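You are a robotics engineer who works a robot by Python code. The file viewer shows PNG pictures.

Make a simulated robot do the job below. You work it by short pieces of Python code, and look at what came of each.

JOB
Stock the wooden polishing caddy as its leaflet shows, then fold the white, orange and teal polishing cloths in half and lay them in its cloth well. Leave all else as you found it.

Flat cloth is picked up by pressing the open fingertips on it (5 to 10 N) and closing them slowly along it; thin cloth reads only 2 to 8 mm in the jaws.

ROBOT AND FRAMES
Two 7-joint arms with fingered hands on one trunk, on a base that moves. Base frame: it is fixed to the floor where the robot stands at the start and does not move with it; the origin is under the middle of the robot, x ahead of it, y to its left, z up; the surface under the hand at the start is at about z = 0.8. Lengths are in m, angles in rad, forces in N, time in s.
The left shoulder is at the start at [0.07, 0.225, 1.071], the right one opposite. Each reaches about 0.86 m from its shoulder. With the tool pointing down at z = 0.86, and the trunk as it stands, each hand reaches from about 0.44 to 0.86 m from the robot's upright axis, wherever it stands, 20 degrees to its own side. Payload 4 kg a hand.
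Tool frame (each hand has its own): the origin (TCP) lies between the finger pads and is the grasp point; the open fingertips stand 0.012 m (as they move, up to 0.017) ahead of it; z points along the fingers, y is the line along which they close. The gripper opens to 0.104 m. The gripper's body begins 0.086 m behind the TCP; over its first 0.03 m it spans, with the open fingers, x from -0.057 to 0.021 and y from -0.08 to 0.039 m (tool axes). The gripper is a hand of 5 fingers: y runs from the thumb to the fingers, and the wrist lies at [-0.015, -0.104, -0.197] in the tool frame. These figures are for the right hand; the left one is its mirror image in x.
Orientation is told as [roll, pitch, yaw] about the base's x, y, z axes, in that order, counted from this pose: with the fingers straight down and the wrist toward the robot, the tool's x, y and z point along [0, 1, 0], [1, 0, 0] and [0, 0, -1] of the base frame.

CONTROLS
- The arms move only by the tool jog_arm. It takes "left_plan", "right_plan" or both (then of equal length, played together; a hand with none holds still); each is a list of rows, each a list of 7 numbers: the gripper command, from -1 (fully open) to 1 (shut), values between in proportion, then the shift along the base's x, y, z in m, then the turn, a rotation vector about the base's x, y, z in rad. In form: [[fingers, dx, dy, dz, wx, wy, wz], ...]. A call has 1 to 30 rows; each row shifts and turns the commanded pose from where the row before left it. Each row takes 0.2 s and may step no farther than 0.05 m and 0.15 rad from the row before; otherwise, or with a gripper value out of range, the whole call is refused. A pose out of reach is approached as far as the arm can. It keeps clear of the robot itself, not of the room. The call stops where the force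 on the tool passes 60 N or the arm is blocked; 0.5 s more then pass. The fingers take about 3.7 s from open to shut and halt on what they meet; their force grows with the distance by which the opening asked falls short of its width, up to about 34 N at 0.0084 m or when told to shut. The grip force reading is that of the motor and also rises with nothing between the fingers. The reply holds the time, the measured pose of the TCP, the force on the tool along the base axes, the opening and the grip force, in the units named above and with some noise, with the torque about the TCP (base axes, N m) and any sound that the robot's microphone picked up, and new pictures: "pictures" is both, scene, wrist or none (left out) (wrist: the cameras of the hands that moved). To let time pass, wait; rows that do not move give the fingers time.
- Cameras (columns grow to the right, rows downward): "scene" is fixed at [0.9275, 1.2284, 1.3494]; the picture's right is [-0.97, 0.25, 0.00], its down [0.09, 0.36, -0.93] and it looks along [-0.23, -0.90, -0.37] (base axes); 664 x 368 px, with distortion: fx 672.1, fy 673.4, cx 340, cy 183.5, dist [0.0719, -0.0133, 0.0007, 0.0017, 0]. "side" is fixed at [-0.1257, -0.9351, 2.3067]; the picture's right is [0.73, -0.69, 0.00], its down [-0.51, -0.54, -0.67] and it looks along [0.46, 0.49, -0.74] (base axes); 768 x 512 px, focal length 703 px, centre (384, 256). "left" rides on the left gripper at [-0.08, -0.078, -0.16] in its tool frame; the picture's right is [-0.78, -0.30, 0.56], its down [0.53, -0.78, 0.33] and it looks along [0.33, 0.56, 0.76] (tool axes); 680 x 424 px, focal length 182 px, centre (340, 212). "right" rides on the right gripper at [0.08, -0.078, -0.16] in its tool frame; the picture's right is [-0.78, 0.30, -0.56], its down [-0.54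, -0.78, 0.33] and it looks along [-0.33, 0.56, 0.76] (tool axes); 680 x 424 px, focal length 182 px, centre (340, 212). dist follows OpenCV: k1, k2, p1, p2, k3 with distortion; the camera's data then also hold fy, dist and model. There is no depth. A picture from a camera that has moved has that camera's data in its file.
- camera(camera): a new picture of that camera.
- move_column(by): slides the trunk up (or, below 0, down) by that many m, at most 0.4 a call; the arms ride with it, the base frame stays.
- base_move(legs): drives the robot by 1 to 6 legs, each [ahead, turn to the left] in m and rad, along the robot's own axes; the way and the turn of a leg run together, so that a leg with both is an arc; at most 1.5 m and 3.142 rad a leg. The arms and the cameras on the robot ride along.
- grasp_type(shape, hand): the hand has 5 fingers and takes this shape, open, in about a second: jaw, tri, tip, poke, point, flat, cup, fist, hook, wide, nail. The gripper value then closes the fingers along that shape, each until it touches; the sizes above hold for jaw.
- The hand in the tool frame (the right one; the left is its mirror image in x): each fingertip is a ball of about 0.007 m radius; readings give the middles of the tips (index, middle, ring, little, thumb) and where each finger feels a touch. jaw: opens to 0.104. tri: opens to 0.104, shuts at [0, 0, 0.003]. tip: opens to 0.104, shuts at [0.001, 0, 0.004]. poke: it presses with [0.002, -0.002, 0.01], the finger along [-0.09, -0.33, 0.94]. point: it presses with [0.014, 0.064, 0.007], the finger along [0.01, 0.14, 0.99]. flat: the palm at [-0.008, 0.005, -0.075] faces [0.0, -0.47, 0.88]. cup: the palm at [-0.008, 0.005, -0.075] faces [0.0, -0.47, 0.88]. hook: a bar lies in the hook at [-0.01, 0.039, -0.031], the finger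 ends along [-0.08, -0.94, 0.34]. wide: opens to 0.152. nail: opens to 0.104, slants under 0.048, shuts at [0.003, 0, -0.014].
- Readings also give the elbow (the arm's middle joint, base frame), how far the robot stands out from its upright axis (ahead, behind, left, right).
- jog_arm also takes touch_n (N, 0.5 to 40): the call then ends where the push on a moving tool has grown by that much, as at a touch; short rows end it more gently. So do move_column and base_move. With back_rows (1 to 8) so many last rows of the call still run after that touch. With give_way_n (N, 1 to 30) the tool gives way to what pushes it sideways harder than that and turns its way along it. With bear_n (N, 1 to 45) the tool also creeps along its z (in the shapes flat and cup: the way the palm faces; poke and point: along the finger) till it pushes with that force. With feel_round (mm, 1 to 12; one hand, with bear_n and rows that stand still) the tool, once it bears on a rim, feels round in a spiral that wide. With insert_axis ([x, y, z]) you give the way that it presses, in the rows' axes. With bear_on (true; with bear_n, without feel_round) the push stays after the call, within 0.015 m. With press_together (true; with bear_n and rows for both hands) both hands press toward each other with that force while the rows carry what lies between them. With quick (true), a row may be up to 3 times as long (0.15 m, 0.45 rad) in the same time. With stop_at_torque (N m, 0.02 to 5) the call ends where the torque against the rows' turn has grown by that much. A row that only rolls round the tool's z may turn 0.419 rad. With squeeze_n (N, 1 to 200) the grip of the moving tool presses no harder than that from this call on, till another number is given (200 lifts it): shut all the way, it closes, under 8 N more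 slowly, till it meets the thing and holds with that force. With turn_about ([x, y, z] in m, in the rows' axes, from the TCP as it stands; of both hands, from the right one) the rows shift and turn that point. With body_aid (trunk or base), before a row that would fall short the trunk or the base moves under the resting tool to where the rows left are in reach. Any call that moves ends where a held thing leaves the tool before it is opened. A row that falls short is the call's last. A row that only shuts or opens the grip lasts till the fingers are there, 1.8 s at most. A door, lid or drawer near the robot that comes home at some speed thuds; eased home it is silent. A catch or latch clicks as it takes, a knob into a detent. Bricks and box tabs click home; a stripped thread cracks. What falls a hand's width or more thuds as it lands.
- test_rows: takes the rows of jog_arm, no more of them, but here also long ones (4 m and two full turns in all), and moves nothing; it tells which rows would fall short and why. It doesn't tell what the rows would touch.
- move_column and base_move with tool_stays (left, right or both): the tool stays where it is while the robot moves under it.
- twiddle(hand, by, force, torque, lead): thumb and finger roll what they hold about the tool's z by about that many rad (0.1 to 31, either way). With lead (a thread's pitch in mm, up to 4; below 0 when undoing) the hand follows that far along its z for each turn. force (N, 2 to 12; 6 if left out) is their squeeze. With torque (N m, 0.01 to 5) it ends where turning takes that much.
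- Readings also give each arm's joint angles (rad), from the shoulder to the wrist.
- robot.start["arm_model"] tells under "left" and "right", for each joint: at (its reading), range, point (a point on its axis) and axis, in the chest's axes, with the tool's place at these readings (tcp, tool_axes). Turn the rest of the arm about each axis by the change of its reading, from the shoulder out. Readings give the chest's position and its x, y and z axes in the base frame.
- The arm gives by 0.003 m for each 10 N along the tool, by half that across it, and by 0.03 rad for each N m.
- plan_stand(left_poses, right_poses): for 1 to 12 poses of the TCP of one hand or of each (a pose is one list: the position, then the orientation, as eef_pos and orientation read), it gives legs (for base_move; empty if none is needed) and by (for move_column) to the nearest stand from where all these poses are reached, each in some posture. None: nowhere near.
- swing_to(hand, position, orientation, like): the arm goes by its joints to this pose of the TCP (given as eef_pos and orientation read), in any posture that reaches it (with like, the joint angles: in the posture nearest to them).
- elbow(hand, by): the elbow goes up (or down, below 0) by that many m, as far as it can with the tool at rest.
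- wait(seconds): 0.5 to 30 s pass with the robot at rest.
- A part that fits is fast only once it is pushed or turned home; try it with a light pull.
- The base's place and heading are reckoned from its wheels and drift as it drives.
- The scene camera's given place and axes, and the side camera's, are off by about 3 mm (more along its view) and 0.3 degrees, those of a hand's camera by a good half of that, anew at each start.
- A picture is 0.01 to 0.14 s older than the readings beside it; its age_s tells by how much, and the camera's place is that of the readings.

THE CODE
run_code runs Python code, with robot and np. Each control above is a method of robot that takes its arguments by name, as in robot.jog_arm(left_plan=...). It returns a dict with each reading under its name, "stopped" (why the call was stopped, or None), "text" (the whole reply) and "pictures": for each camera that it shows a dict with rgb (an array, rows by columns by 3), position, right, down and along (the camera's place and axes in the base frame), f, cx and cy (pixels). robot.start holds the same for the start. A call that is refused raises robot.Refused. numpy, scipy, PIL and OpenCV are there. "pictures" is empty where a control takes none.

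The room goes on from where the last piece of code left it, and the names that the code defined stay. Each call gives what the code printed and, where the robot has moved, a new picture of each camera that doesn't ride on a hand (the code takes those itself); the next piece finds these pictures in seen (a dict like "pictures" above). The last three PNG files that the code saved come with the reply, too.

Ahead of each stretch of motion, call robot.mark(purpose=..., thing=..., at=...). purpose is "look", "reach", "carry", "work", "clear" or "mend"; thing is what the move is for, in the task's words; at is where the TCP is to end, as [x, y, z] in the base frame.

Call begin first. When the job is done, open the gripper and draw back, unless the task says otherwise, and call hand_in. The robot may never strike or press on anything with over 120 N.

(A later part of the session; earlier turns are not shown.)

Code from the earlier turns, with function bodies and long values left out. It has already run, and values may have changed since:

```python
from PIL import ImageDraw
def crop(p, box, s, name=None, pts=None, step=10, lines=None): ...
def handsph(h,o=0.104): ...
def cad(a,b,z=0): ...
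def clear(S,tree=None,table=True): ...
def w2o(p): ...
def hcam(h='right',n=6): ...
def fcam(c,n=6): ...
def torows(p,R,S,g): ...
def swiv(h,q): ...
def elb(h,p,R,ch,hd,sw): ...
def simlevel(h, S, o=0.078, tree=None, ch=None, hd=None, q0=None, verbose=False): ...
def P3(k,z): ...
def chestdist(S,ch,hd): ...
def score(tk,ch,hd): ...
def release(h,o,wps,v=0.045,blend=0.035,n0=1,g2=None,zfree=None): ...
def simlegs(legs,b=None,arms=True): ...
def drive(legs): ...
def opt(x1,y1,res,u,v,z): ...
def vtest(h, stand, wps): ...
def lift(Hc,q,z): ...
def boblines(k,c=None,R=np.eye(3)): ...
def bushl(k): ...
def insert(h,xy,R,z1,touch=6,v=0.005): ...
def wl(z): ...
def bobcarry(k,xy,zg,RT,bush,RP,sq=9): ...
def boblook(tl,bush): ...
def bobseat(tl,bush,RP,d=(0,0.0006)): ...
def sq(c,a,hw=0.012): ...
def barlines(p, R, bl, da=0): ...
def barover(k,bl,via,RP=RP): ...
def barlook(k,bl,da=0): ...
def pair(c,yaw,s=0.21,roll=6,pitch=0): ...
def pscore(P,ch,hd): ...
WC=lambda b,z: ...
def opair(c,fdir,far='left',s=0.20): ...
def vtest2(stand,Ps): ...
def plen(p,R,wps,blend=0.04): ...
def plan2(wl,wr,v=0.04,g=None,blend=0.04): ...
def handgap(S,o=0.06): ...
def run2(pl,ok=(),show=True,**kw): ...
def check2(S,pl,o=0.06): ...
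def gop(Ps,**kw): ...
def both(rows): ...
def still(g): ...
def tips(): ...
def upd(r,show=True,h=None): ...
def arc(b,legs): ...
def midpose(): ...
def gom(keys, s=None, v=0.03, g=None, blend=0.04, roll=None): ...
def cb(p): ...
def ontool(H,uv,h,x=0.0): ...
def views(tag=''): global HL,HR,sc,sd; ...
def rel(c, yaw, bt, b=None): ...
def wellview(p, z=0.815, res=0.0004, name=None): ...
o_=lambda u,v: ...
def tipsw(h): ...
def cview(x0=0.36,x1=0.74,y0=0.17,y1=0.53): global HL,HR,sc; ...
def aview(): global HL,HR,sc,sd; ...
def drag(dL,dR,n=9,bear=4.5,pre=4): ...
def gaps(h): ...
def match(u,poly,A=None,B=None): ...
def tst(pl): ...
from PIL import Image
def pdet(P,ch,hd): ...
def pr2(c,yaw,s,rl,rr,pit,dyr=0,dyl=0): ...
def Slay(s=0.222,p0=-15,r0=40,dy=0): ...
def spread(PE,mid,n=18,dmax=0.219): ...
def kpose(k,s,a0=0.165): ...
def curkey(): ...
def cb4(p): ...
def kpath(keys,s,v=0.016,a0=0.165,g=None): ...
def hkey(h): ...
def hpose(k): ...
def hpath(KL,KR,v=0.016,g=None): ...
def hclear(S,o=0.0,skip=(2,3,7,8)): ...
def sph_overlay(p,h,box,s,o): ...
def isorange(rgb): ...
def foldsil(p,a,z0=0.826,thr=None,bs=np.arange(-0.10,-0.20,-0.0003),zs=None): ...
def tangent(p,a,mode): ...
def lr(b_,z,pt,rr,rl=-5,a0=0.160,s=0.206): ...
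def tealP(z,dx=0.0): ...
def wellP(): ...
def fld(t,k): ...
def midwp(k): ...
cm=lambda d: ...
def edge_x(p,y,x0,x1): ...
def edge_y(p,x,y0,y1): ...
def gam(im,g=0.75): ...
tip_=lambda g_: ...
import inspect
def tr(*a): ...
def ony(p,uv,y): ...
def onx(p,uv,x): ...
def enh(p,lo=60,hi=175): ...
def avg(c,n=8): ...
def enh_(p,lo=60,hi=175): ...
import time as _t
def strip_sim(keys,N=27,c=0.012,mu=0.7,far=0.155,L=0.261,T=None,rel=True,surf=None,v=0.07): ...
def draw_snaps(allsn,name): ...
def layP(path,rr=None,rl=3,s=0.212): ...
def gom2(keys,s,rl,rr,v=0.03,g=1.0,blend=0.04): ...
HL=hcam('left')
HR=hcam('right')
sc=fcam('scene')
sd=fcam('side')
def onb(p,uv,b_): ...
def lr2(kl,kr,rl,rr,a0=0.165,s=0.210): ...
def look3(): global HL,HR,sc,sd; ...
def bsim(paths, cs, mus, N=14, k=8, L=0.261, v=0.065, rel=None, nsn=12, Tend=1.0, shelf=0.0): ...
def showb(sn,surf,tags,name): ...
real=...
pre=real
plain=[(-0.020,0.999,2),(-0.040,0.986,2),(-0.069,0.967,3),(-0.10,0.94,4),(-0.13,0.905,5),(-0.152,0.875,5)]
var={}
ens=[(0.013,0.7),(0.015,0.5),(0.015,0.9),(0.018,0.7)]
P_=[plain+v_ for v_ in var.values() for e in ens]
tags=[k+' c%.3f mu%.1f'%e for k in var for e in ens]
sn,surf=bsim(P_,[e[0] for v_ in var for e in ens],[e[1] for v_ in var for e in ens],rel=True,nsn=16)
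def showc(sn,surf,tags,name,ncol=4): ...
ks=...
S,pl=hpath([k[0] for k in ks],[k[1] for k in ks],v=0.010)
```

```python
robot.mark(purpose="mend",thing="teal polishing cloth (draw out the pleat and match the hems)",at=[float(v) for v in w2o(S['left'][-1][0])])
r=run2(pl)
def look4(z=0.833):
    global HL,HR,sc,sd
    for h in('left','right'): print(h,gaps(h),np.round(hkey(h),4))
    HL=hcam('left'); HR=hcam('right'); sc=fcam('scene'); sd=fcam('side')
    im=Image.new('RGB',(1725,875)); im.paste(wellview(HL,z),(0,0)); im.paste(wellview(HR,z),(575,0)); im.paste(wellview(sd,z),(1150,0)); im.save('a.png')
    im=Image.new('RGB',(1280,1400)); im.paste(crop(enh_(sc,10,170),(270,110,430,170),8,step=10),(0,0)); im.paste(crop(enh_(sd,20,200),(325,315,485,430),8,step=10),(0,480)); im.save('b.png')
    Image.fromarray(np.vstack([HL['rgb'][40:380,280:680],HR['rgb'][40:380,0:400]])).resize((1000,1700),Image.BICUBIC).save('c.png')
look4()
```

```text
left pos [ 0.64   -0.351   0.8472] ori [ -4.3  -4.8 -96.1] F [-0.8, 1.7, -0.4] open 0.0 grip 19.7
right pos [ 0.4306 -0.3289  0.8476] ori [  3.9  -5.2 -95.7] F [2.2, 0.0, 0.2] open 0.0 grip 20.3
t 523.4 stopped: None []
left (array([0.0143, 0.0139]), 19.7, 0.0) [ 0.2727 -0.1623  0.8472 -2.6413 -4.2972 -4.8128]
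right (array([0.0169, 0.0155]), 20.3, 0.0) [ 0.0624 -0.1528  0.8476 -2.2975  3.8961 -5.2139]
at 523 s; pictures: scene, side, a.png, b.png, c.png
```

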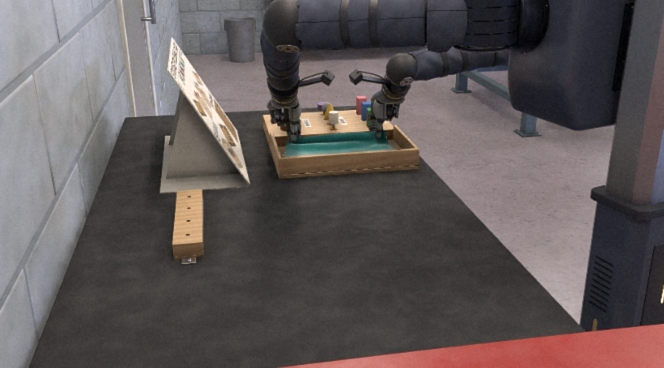

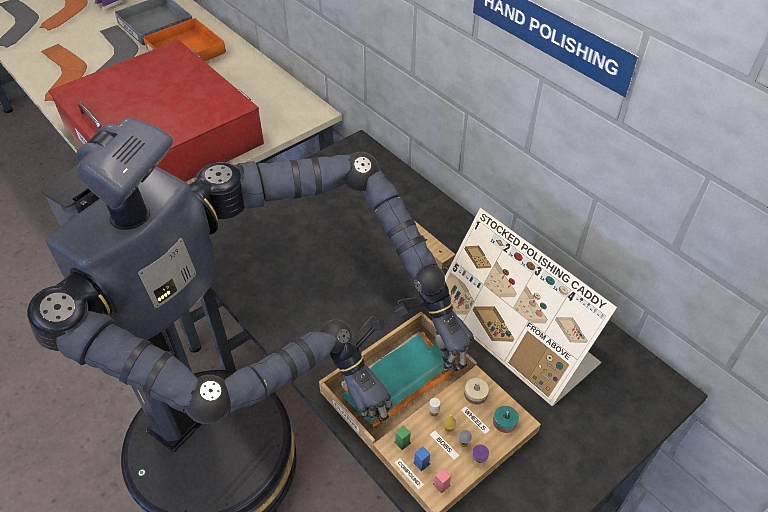

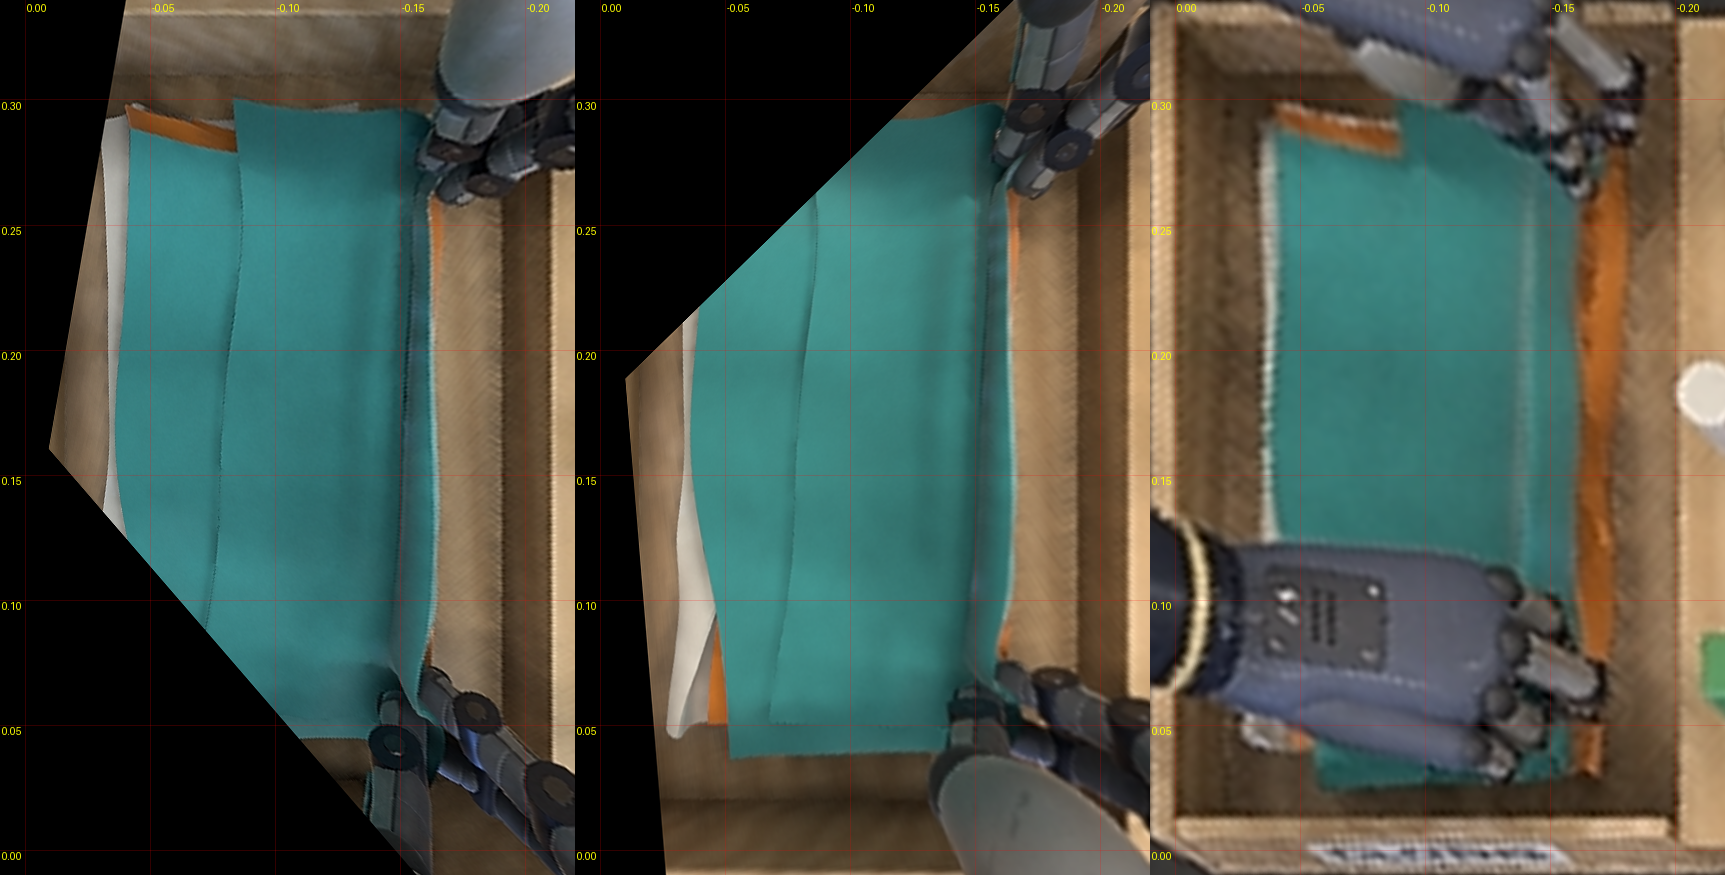

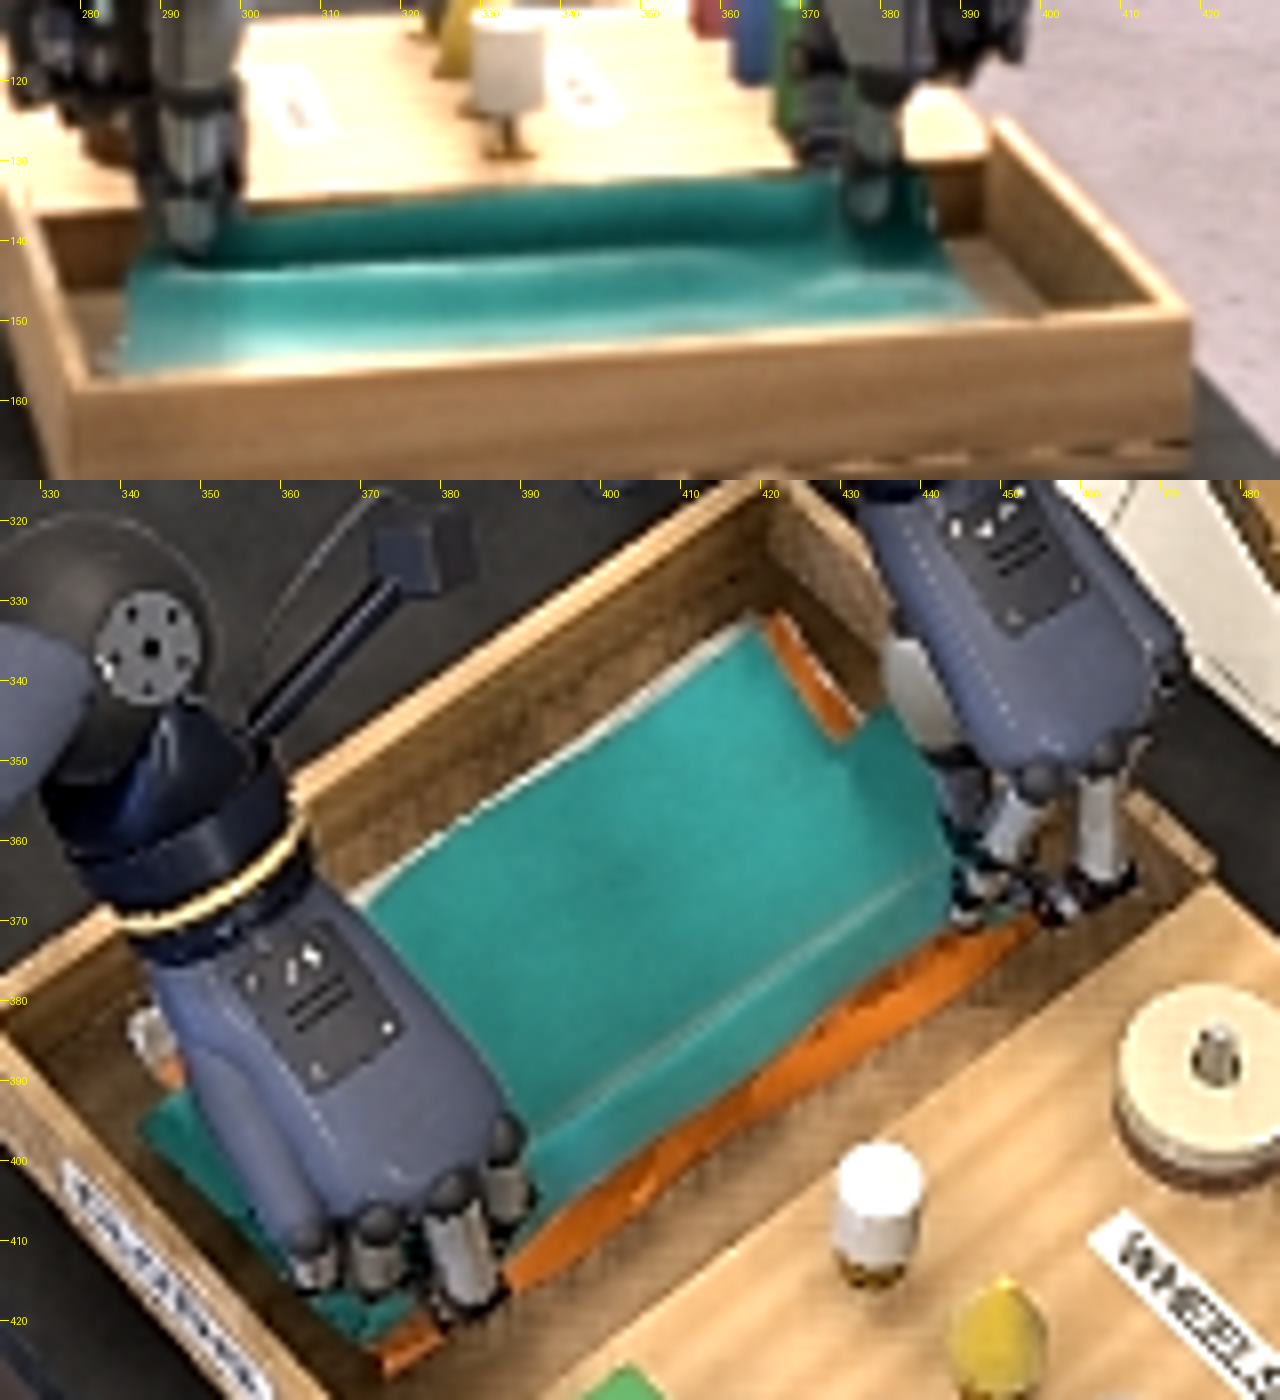

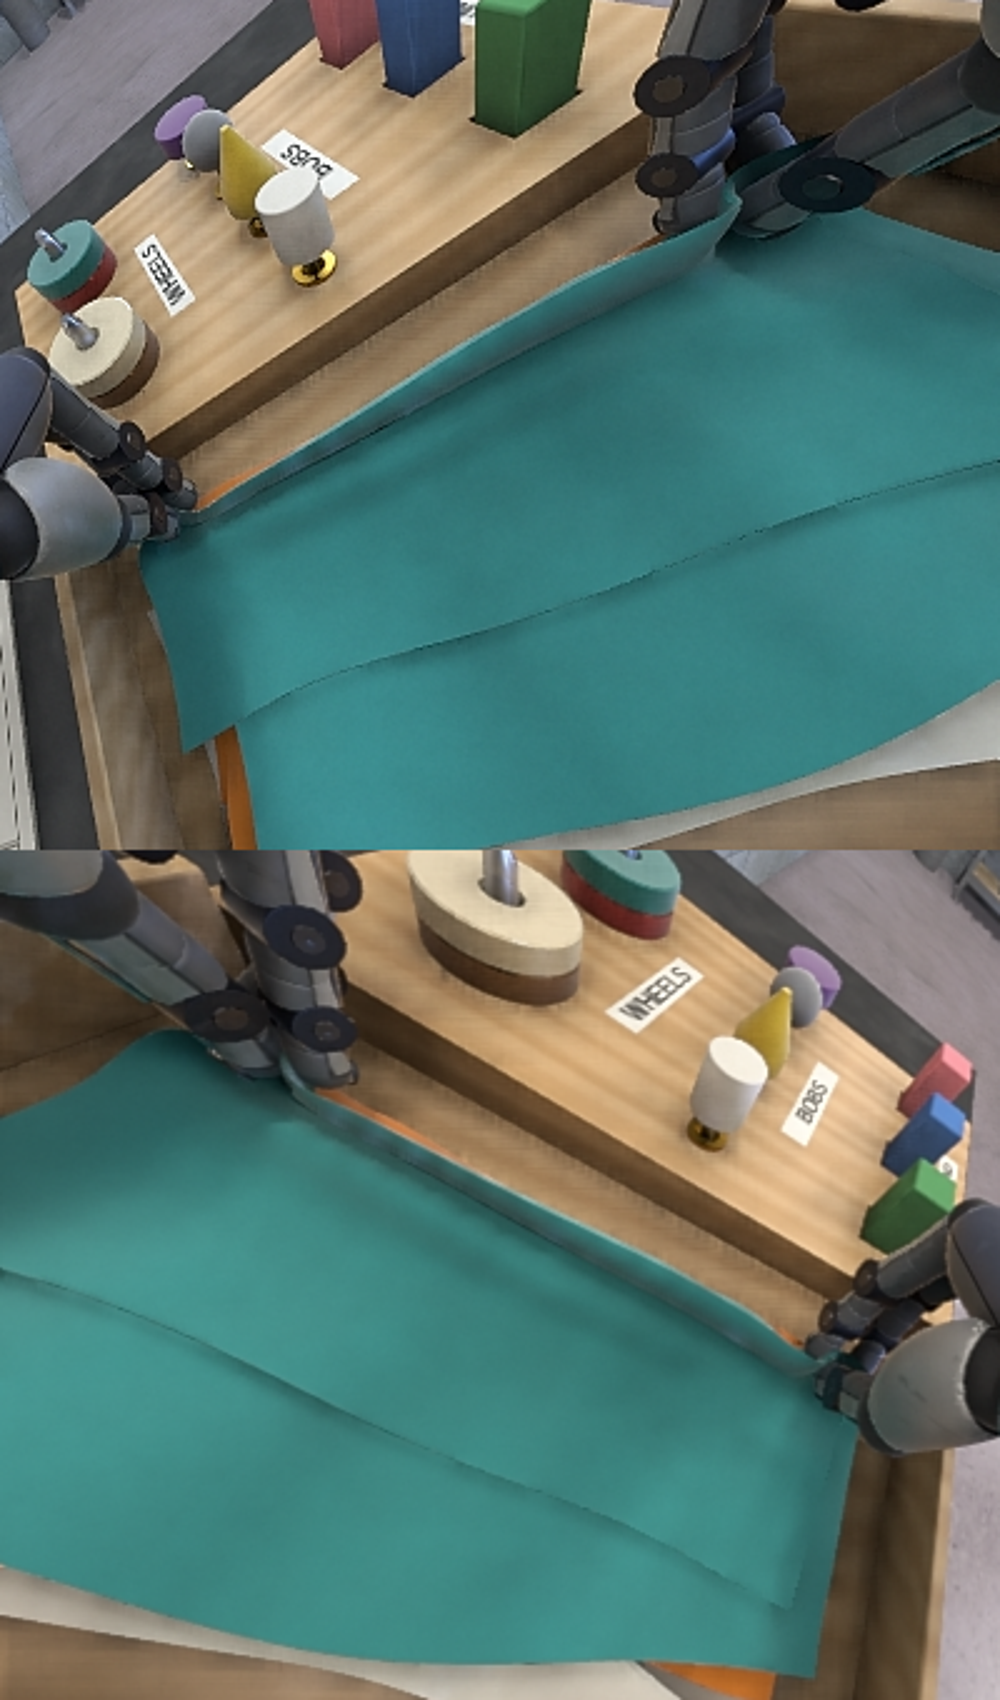

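```python
ks=[lr2((-0.149,0.846,-8),(-0.147,0.846,-8),-4,4,0.1665),
    lr2((-0.135,0.845,-10),(-0.141,0.845,-10),-4,4,0.165)]
S,pl=hpath([k[0] for k in ks],[k[1] for k in ks],v=0.008); ok=check2(S,pl,0.0); hclear(S,0.0); assert ok
robot.mark(purpose="mend",thing="teal polishing cloth (match the hems)",at=[float(v) for v in w2o(cad(0.269,-0.117,0.845))])
r=run2(pl); look4()
```

```text
6 rows ['every row is in reach'] gap 0.025
sw -20 hand 0.005 (sph 3,row 5) arm 0.135 (sph 27,row 4) jm 0.98 (j4,row 5) err 0.0000 D 0.49..0.52
sw -20 hand 0.006 (sph 3,row 5) arm 0.132 (sph 27,row 5) jm 0.25 (j2,row 0) err 0.0000 D 0.54..0.56
left (np.float64(0.0263), 'sph', np.int64(1), 'row', 0)
right (np.float64(0.0336), 'sph', np.int64(1), 'row', 5)
left pos [ 0.6392 -0.3235  0.8454] ori [ -4.  -10.2 -91.7] F [0.1, 0.5, 0.4] open 0.0 grip 20.0
right pos [ 0.4291 -0.3172  0.8446] ori [  4.  -10.  -91.9] F [0.9, -0.4, 0.4] open 0.0 grip 19.7
t 525.0 stopped: None []
left (array([0.0143, 0.0139]), 20.0, 0.0) [  0.2702  -0.1349   0.8454   1.7705  -4.0107 -10.1986]
right (array([0.0169, 0.0155]), 19.7, 0.0) [  0.0601  -0.1412   0.8446   1.5986   4.0107 -10.0268]
at 525 s; pictures: scene, side, a.png, b.png, c.png
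```

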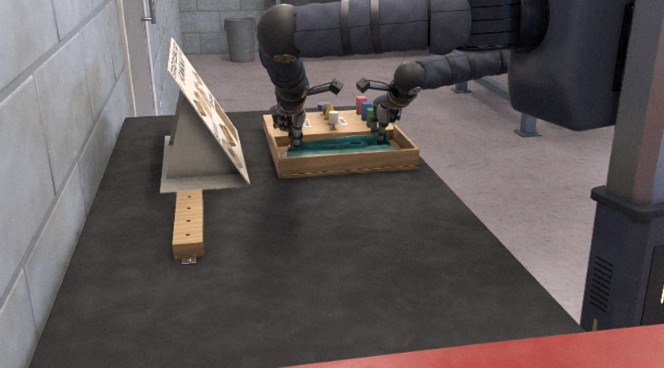

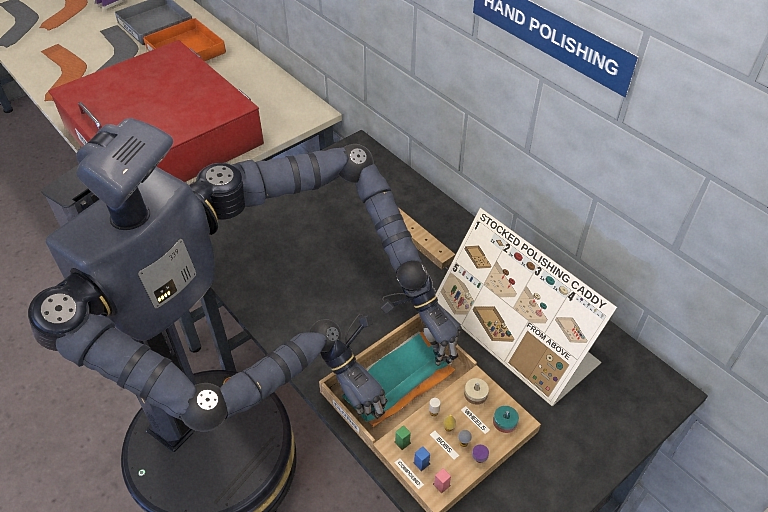

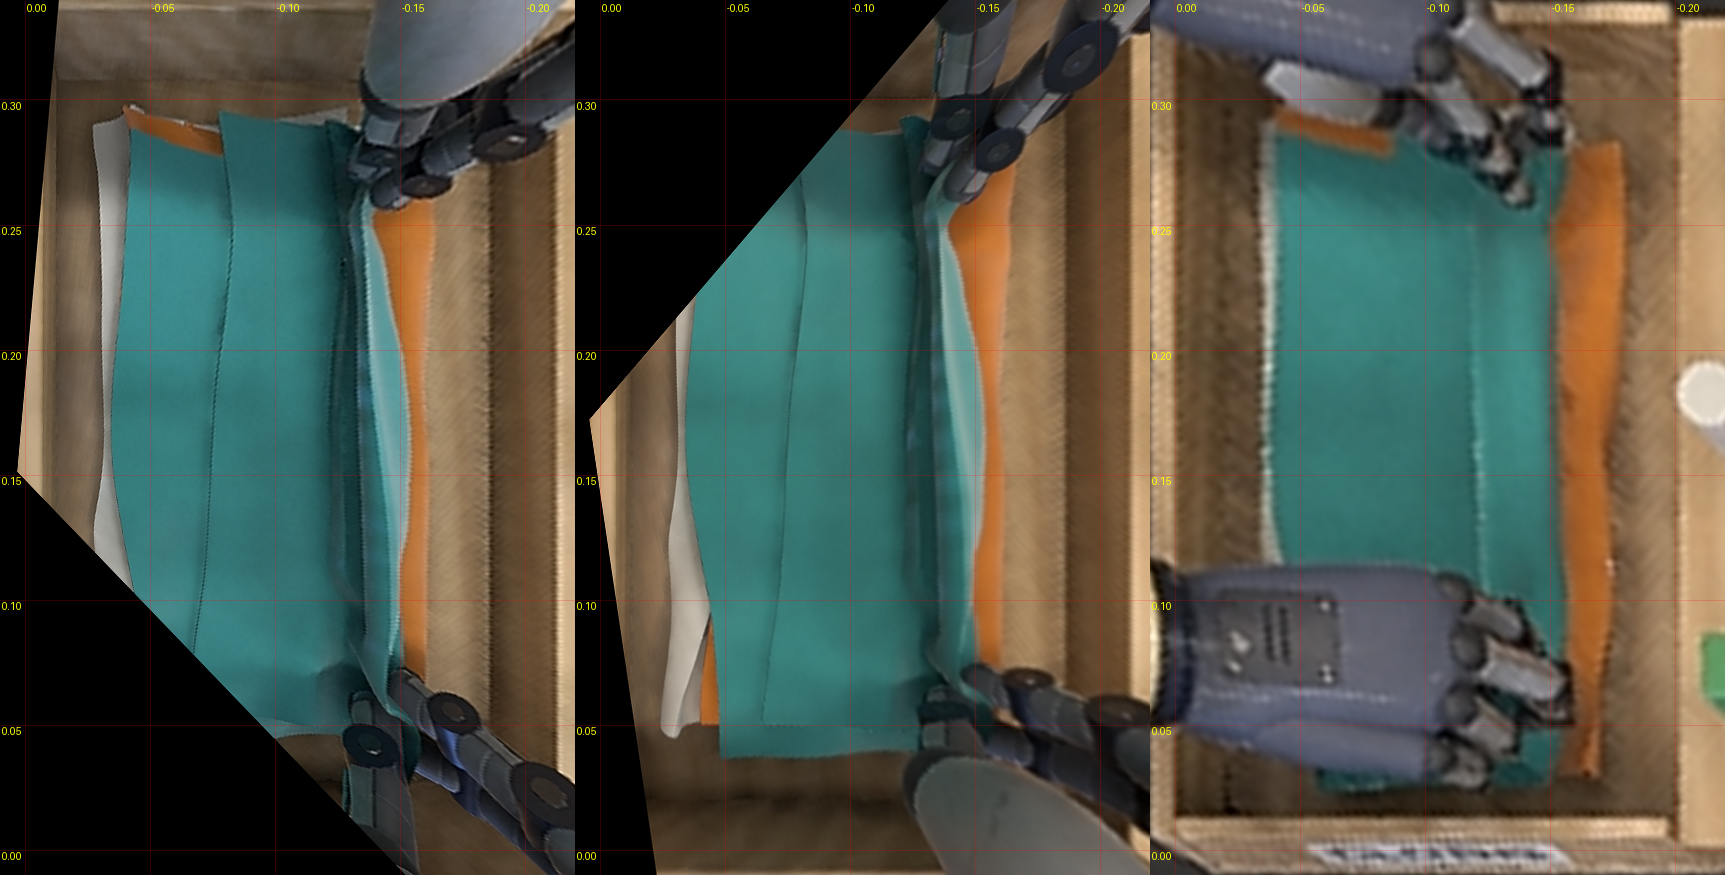

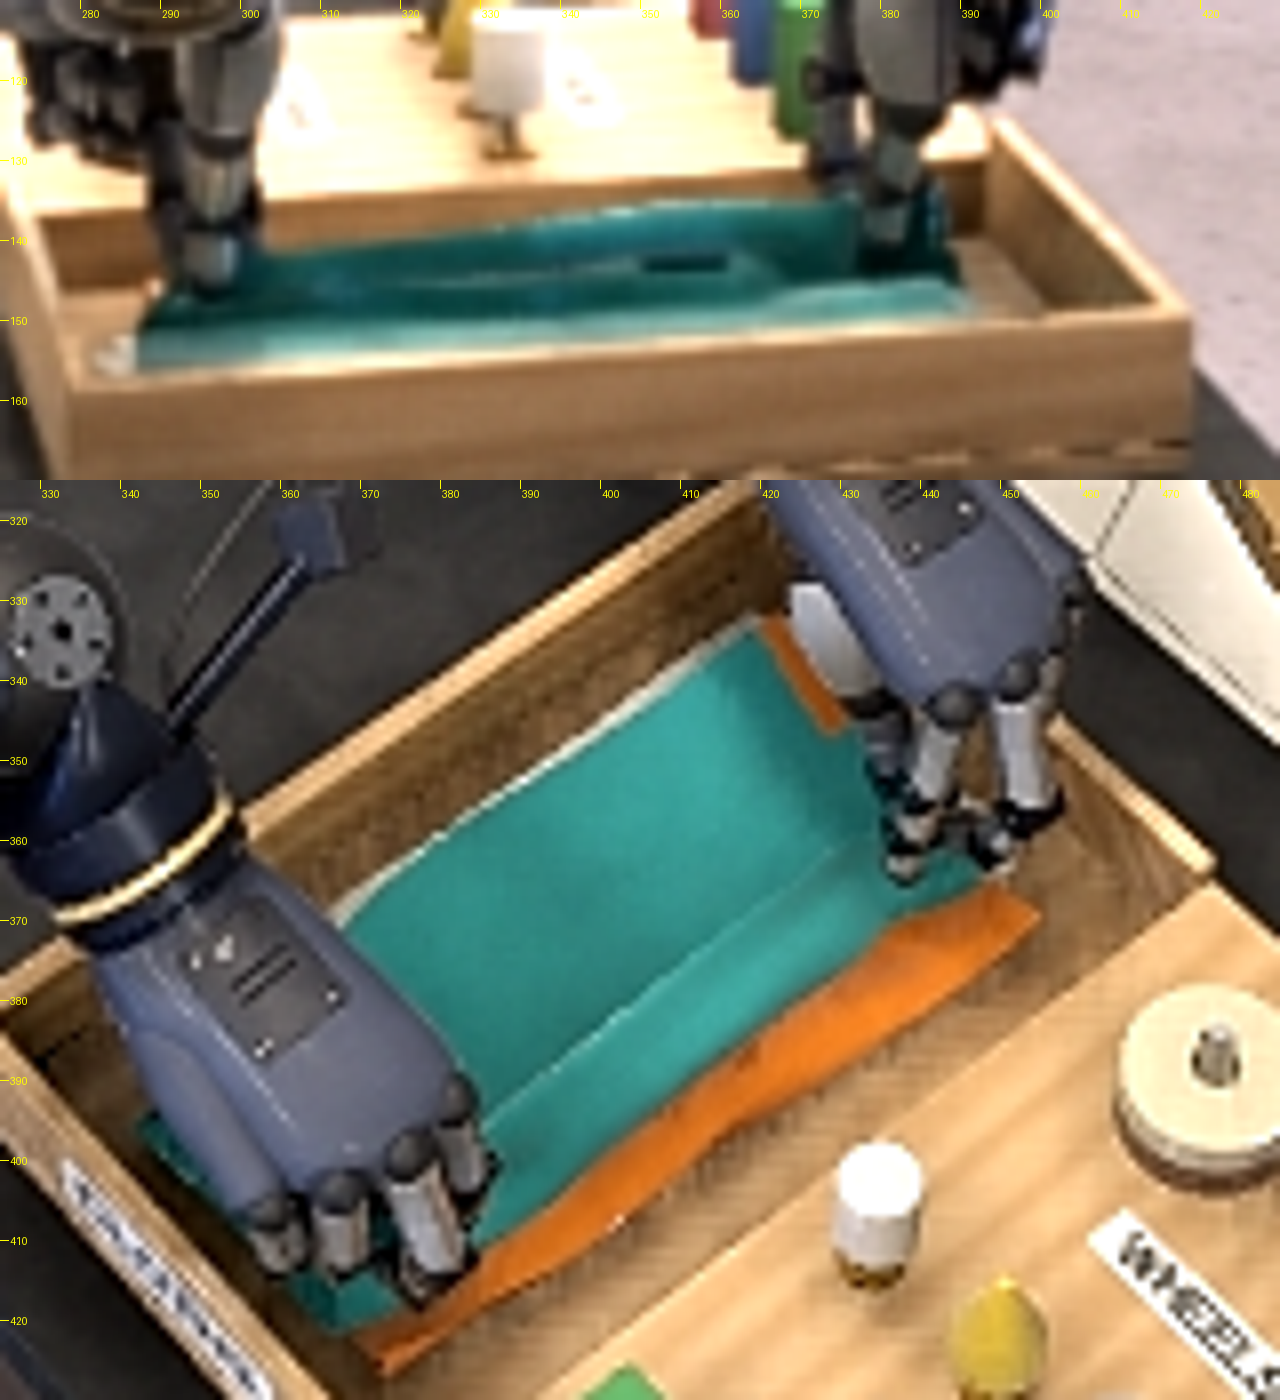

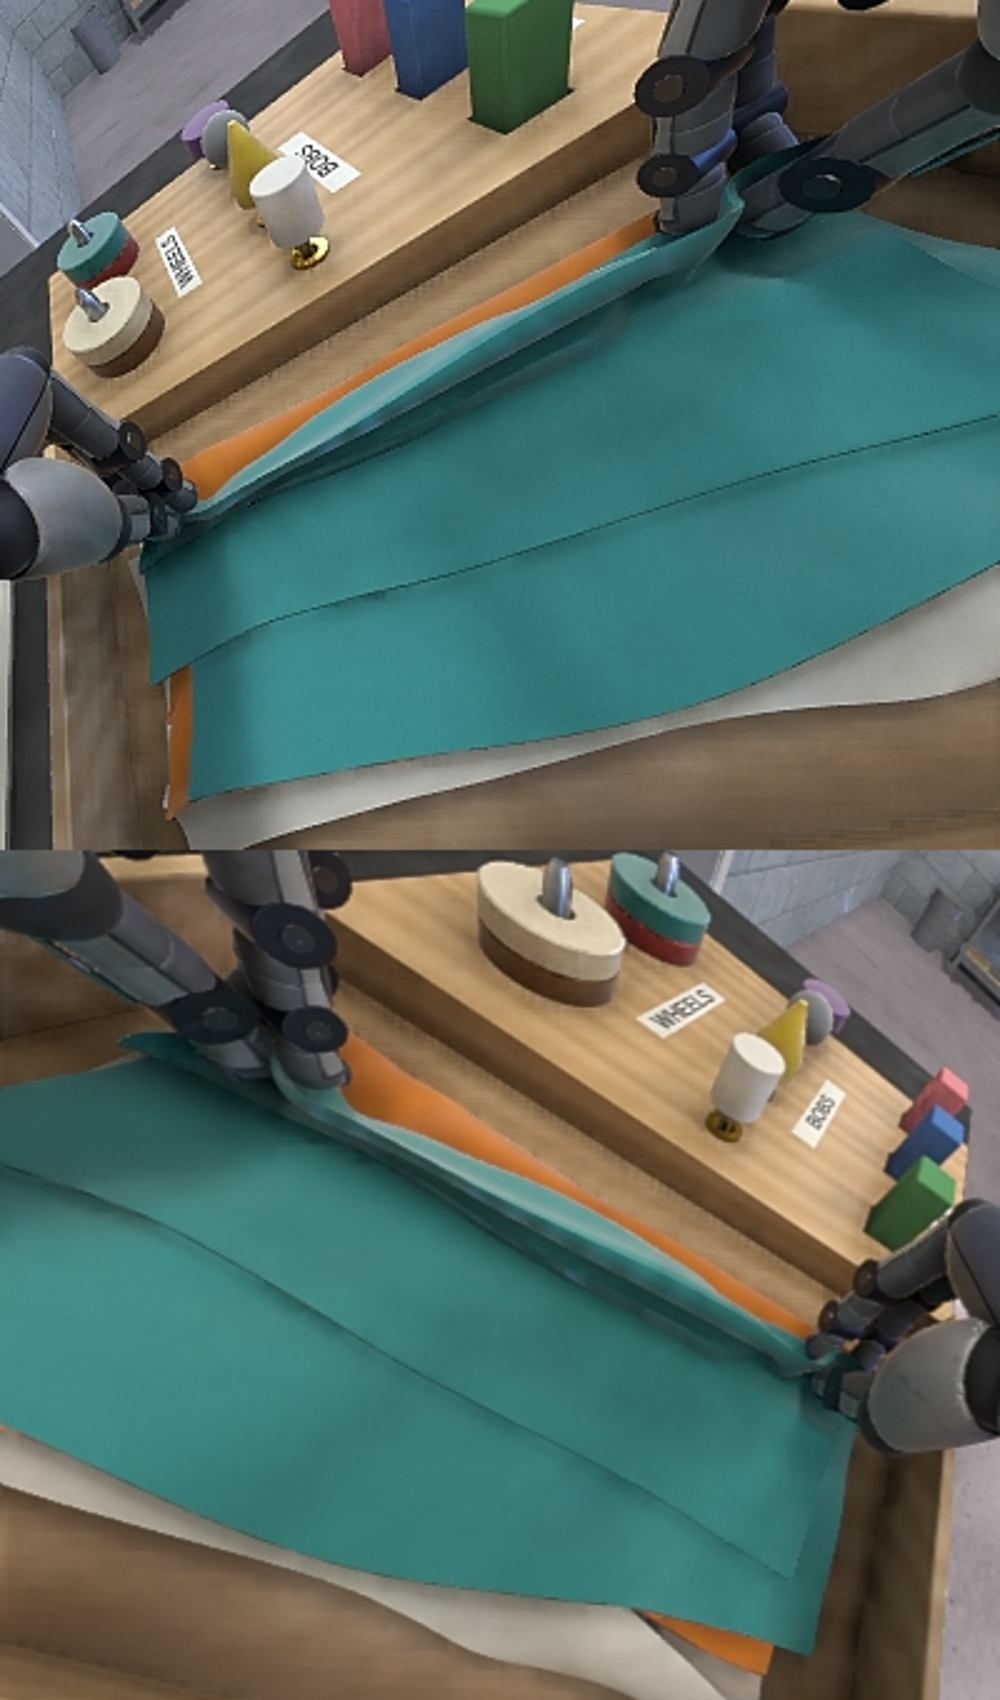

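```python
src=inspect.getsource(bsim).replace("loc=np.array([[-0.0025,0.012-l],[0,0.012],[0.0025,0.012-l]])","loc=np.array([[-0.002,0.012-l],[0,0.012],[0.007,0.012-l*0.94]])").replace("def bsim(","def bsim2(")
exec(src)
def cost(x,L=0.261):
    fold=x[:,:,0].min(1); far=x[:,0,0]; near=x[:,-1,0]
    pleat=np.maximum(np.abs(np.diff(x[:,:,0],axis=1)).sum(1)-((far-fold)+(near-fold)),0)
    curl=np.maximum(x[:,-2,0]-near,0)+np.maximum(x[:,1,0]-far,0)
    return np.abs(near-far)+1.0*pleat+1.0*curl+np.maximum(x[:,:,1].max(1)-0.847,0)*2,near-far,pleat
ens=[(c,mu) for c in(0.011,0.014,0.017) for mu in(0.8,1.3)]
pre=[(-0.020,0.999,2),(-0.040,0.986,2),(-0.069,0.967,3),(-0.10,0.94,3)]
def evalp(K,N=14,k=8,ens=ens,pre=pre):
    P_=[pre+[tuple(q) for q in kk] for kk in K for e in ens]
    sn,surf=bsim2(P_,[e[0] for kk in K for e in ens],[e[1] for kk in K for e in ens],N=N,k=k,rel=True,nsn=14,Tend=0.9)
    c,mm,pp=cost(sn[-1]); return c.reshape(len(K),-1),mm.reshape(len(K),-1),pp.reshape(len(K),-1),sn,surf
mu0=np.array([(-0.075,0.93,0),(-0.048,0.925,0),(-0.066,0.913,0),(-0.085,0.897,0),(-0.103,0.875,0),(-0.120,0.85,0)])
sg=np.array([[0.008,0.005,8]]*2+[[0.008,0.006,8]]*3+[[0.008,0.008,8]])
lo=np.array([-0.17,0.843,-18]); hi=np.array([-0.03,0.96,18]); rng=np.random.default_rng(0); hist=[]
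def cem(n,pop=48):
    global mu0,sg
    for it in range(n):
        K=np.clip(mu0+sg*rng.standard_normal((pop,)+mu0.shape),lo,hi); K[0]=mu0
        c,mm,pp,_,_=evalp(K); sc_=c.mean(1)+0.3*c.max(1); o=np.argsort(sc_)[:10]
        hist.extend((sc_[i],K[i]) for i in o[:3]); print(round(sc_[0],4),np.round(sc_[o[:3]],4),np.round(mm[o[0]],3),np.round(pp[o[0]],3))
        mu0=0.3*mu0+0.7*K[o].mean(0); sg=0.5*sg+0.5*K[o].std(0)*1.1
t0=_t.time(); cem(3); print(_t.time()-t0); print(np.round(mu0,3))
```

```text
0.1647 [0.039  0.0408 0.0427] [-0.01  -0.01  -0.018 -0.015 -0.014 -0.013] [0.036 0.036 0.    0.    0.    0.   ]
0.129 [0.0368 0.0381 0.0408] [-0.006 -0.006 -0.023 -0.022 -0.009 -0.008] [0.036 0.036 0.    0.    0.    0.   ]
0.0446 [0.0255 0.0409 0.0424] [-0.002 -0.003 -0.002 -0.001 -0.003 -0.002] [0.036 0.035 0.    0.    0.    0.   ]
57.08860635757446
[[-0.072  0.929  1.392]
 [-0.046  0.929  0.099]
 [-0.069  0.912  3.732]
 [-0.089  0.897  0.681]
 [-0.108  0.876 -5.266]
 [-0.127  0.85  -8.017]]
at 525 s; pictures: none, as the robot has not moved
```

```python
cem(5); print(np.round(mu0,3)); print(np.round(sg,3))
best=sorted(hist,key=lambda h:h[0])[:3]
for s_,K in best: print(round(s_,4),np.round(K,3).tolist())
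c,mm,pp,sn,surf=evalp([mu0,best[0][1]])
draw_snaps([('%s c%.3f mu%.1f'%((('mean','best')[i//6],)+ens[i%6]),([s[i] for s in sn[6:]],surf)) for i in range(12)],'a.png')
```

```text
0.0491 [0.029  0.0318 0.0376] [-0.004 -0.002 -0.006 -0.003 -0.008 -0.006] [0.036 0.036 0.    0.    0.    0.   ]
0.0449 [0.025  0.0324 0.0373] [-0.001 -0.002 -0.003  0.    -0.004  0.   ] [0.036 0.036 0.    0.    0.    0.   ]
0.0441 [0.0244 0.0264 0.0295] [ 0.001  0.001 -0.     0.     0.002  0.003] [0.036 0.036 0.    0.    0.    0.   ]
0.0261 [0.0237 0.0243 0.0251] [ 0.    -0.001  0.001  0.001 -0.     0.   ] [0.036 0.036 0.    0.    0.    0.   ]
0.0392 [0.0241 0.0248 0.0256] [ 0.002 -0.    -0.001  0.001 -0.001  0.001] [0.036 0.035 0.    0.    0.    0.   ]
[[ -0.075   0.927  -1.673]
 [ -0.039   0.932   4.741]
 [ -0.069   0.911   0.049]
 [ -0.09    0.893  -1.654]
 [ -0.102   0.877  -1.582]
 [ -0.119   0.85  -10.642]]
[[ 0.006  0.004  9.105]
 [ 0.006  0.003  5.619]
 [ 0.005  0.003  4.484]
 [ 0.006  0.007  4.337]
 [ 0.007  0.005 10.482]
 [ 0.005  0.004  4.441]]
0.0237 [[-0.083, 0.927, 0.106], [-0.034, 0.934, 3.907], [-0.071, 0.909, -5.381], [-0.095, 0.896, 1.71], [-0.104, 0.877, 12.981], [-0.117, 0.848, -9.566]]
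0.0241 [[-0.071, 0.921, -9.923], [-0.036, 0.934, 4.744], [-0.071, 0.907, 2.079], [-0.088, 0.899, -2.476], [-0.107, 0.881, -4.641], [-0.117, 0.844, -10.963]]
0.0243 [[-0.07, 0.933, 8.108], [-0.039, 0.932, 11.213], [-0.074, 0.911, 4.238], [-0.079, 0.901, 0.34], [-0.107, 0.876, -18.0], [-0.113, 0.852, -13.777]]
at 525 s; pictures: a.png
```

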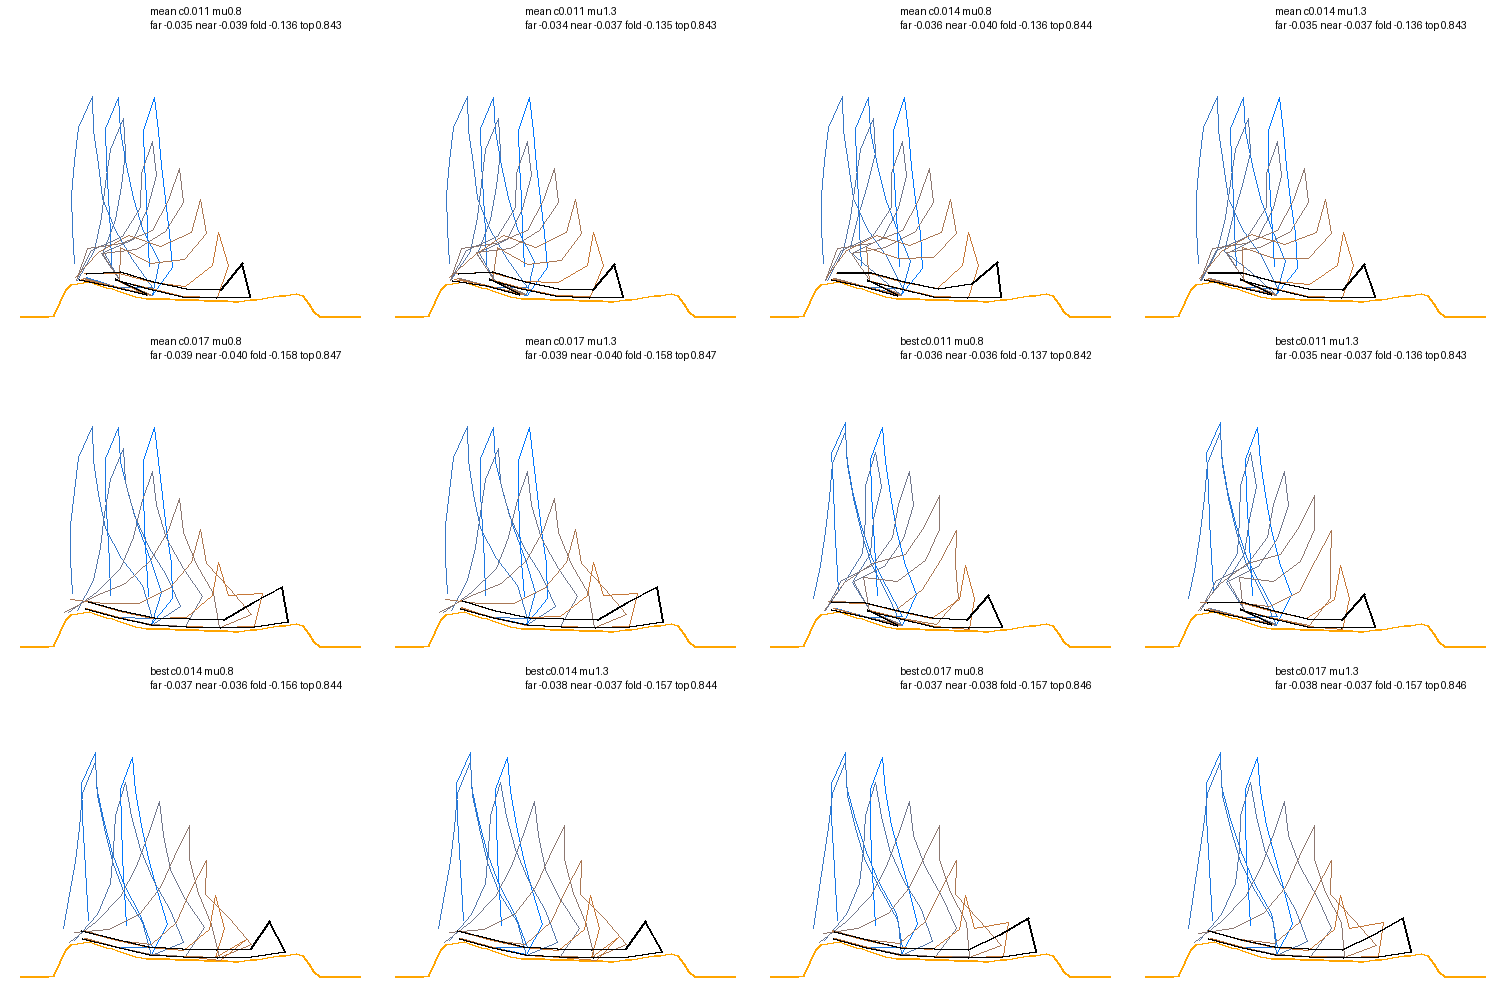

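```python
ks=[lr2((-0.138,0.866,-4),(-0.141,0.868,-4),-4,4,0.166),
    lr2((-0.120,0.896,0),(-0.123,0.902,0),-4,5,0.165),
    lr2((-0.092,0.922,2),(-0.097,0.931,2),-5,7,0.162),
    lr2((-0.058,0.930,2),(-0.068,0.939,2),-6,8,0.159),
    lr2((-0.030,0.927,2),(-0.043,0.936,2),-6,8,0.157)]
S,pl=hpath([k[0] for k in ks],[k[1] for k in ks],v=0.016); ok=check2(S,pl,0.0); hclear(S,0.0); assert ok
robot.mark(purpose="mend",thing="teal polishing cloth (re-lay the top half on the lower hem)",at=[float(v) for v in w2o(cad(0.268,-0.113,0.848))])
r=run2(pl); look3()
```

```text
12 rows ['every row is in reach'] gap 0.025
sw -20 hand 0.010 (sph 3,row 0) arm 0.142 (sph 27,row 0) jm 0.63 (j4,row 11) err 0.0000 D 0.41..0.50
sw -20 hand 0.010 (sph 3,row 0) arm 0.140 (sph 27,row 0) jm 0.25 (j6,row 11) err 0.0000 D 0.47..0.54
left (np.float64(0.0327), 'sph', np.int64(1), 'row', 0)
right (np.float64(0.0339), 'sph', np.int64(1), 'row', 0)
left pos [ 0.6371 -0.2183  0.9275] ori [ -5.7   1.9 -90. ] F [-1.4, -0.5, 0.0] open 0.0 grip 20.1
right pos [ 0.4279 -0.2188  0.9361] ori [  8.2   2.  -90. ] F [1.2, 0.2, 0.4] open 0.0 grip 20.0
t 527.8 stopped: None []
left (array([0.0143, 0.0139]), 20.1, 0.0) [ 0.2619 -0.03    0.9275  3.4894 -5.6723  1.8908]
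right (array([0.0169, 0.0155]), 20.0, 0.0) [ 0.053  -0.0431  0.9361  3.4894  8.1933  2.0054]
at 528 s; pictures: scene, side, a.png, b.png, c.png
```

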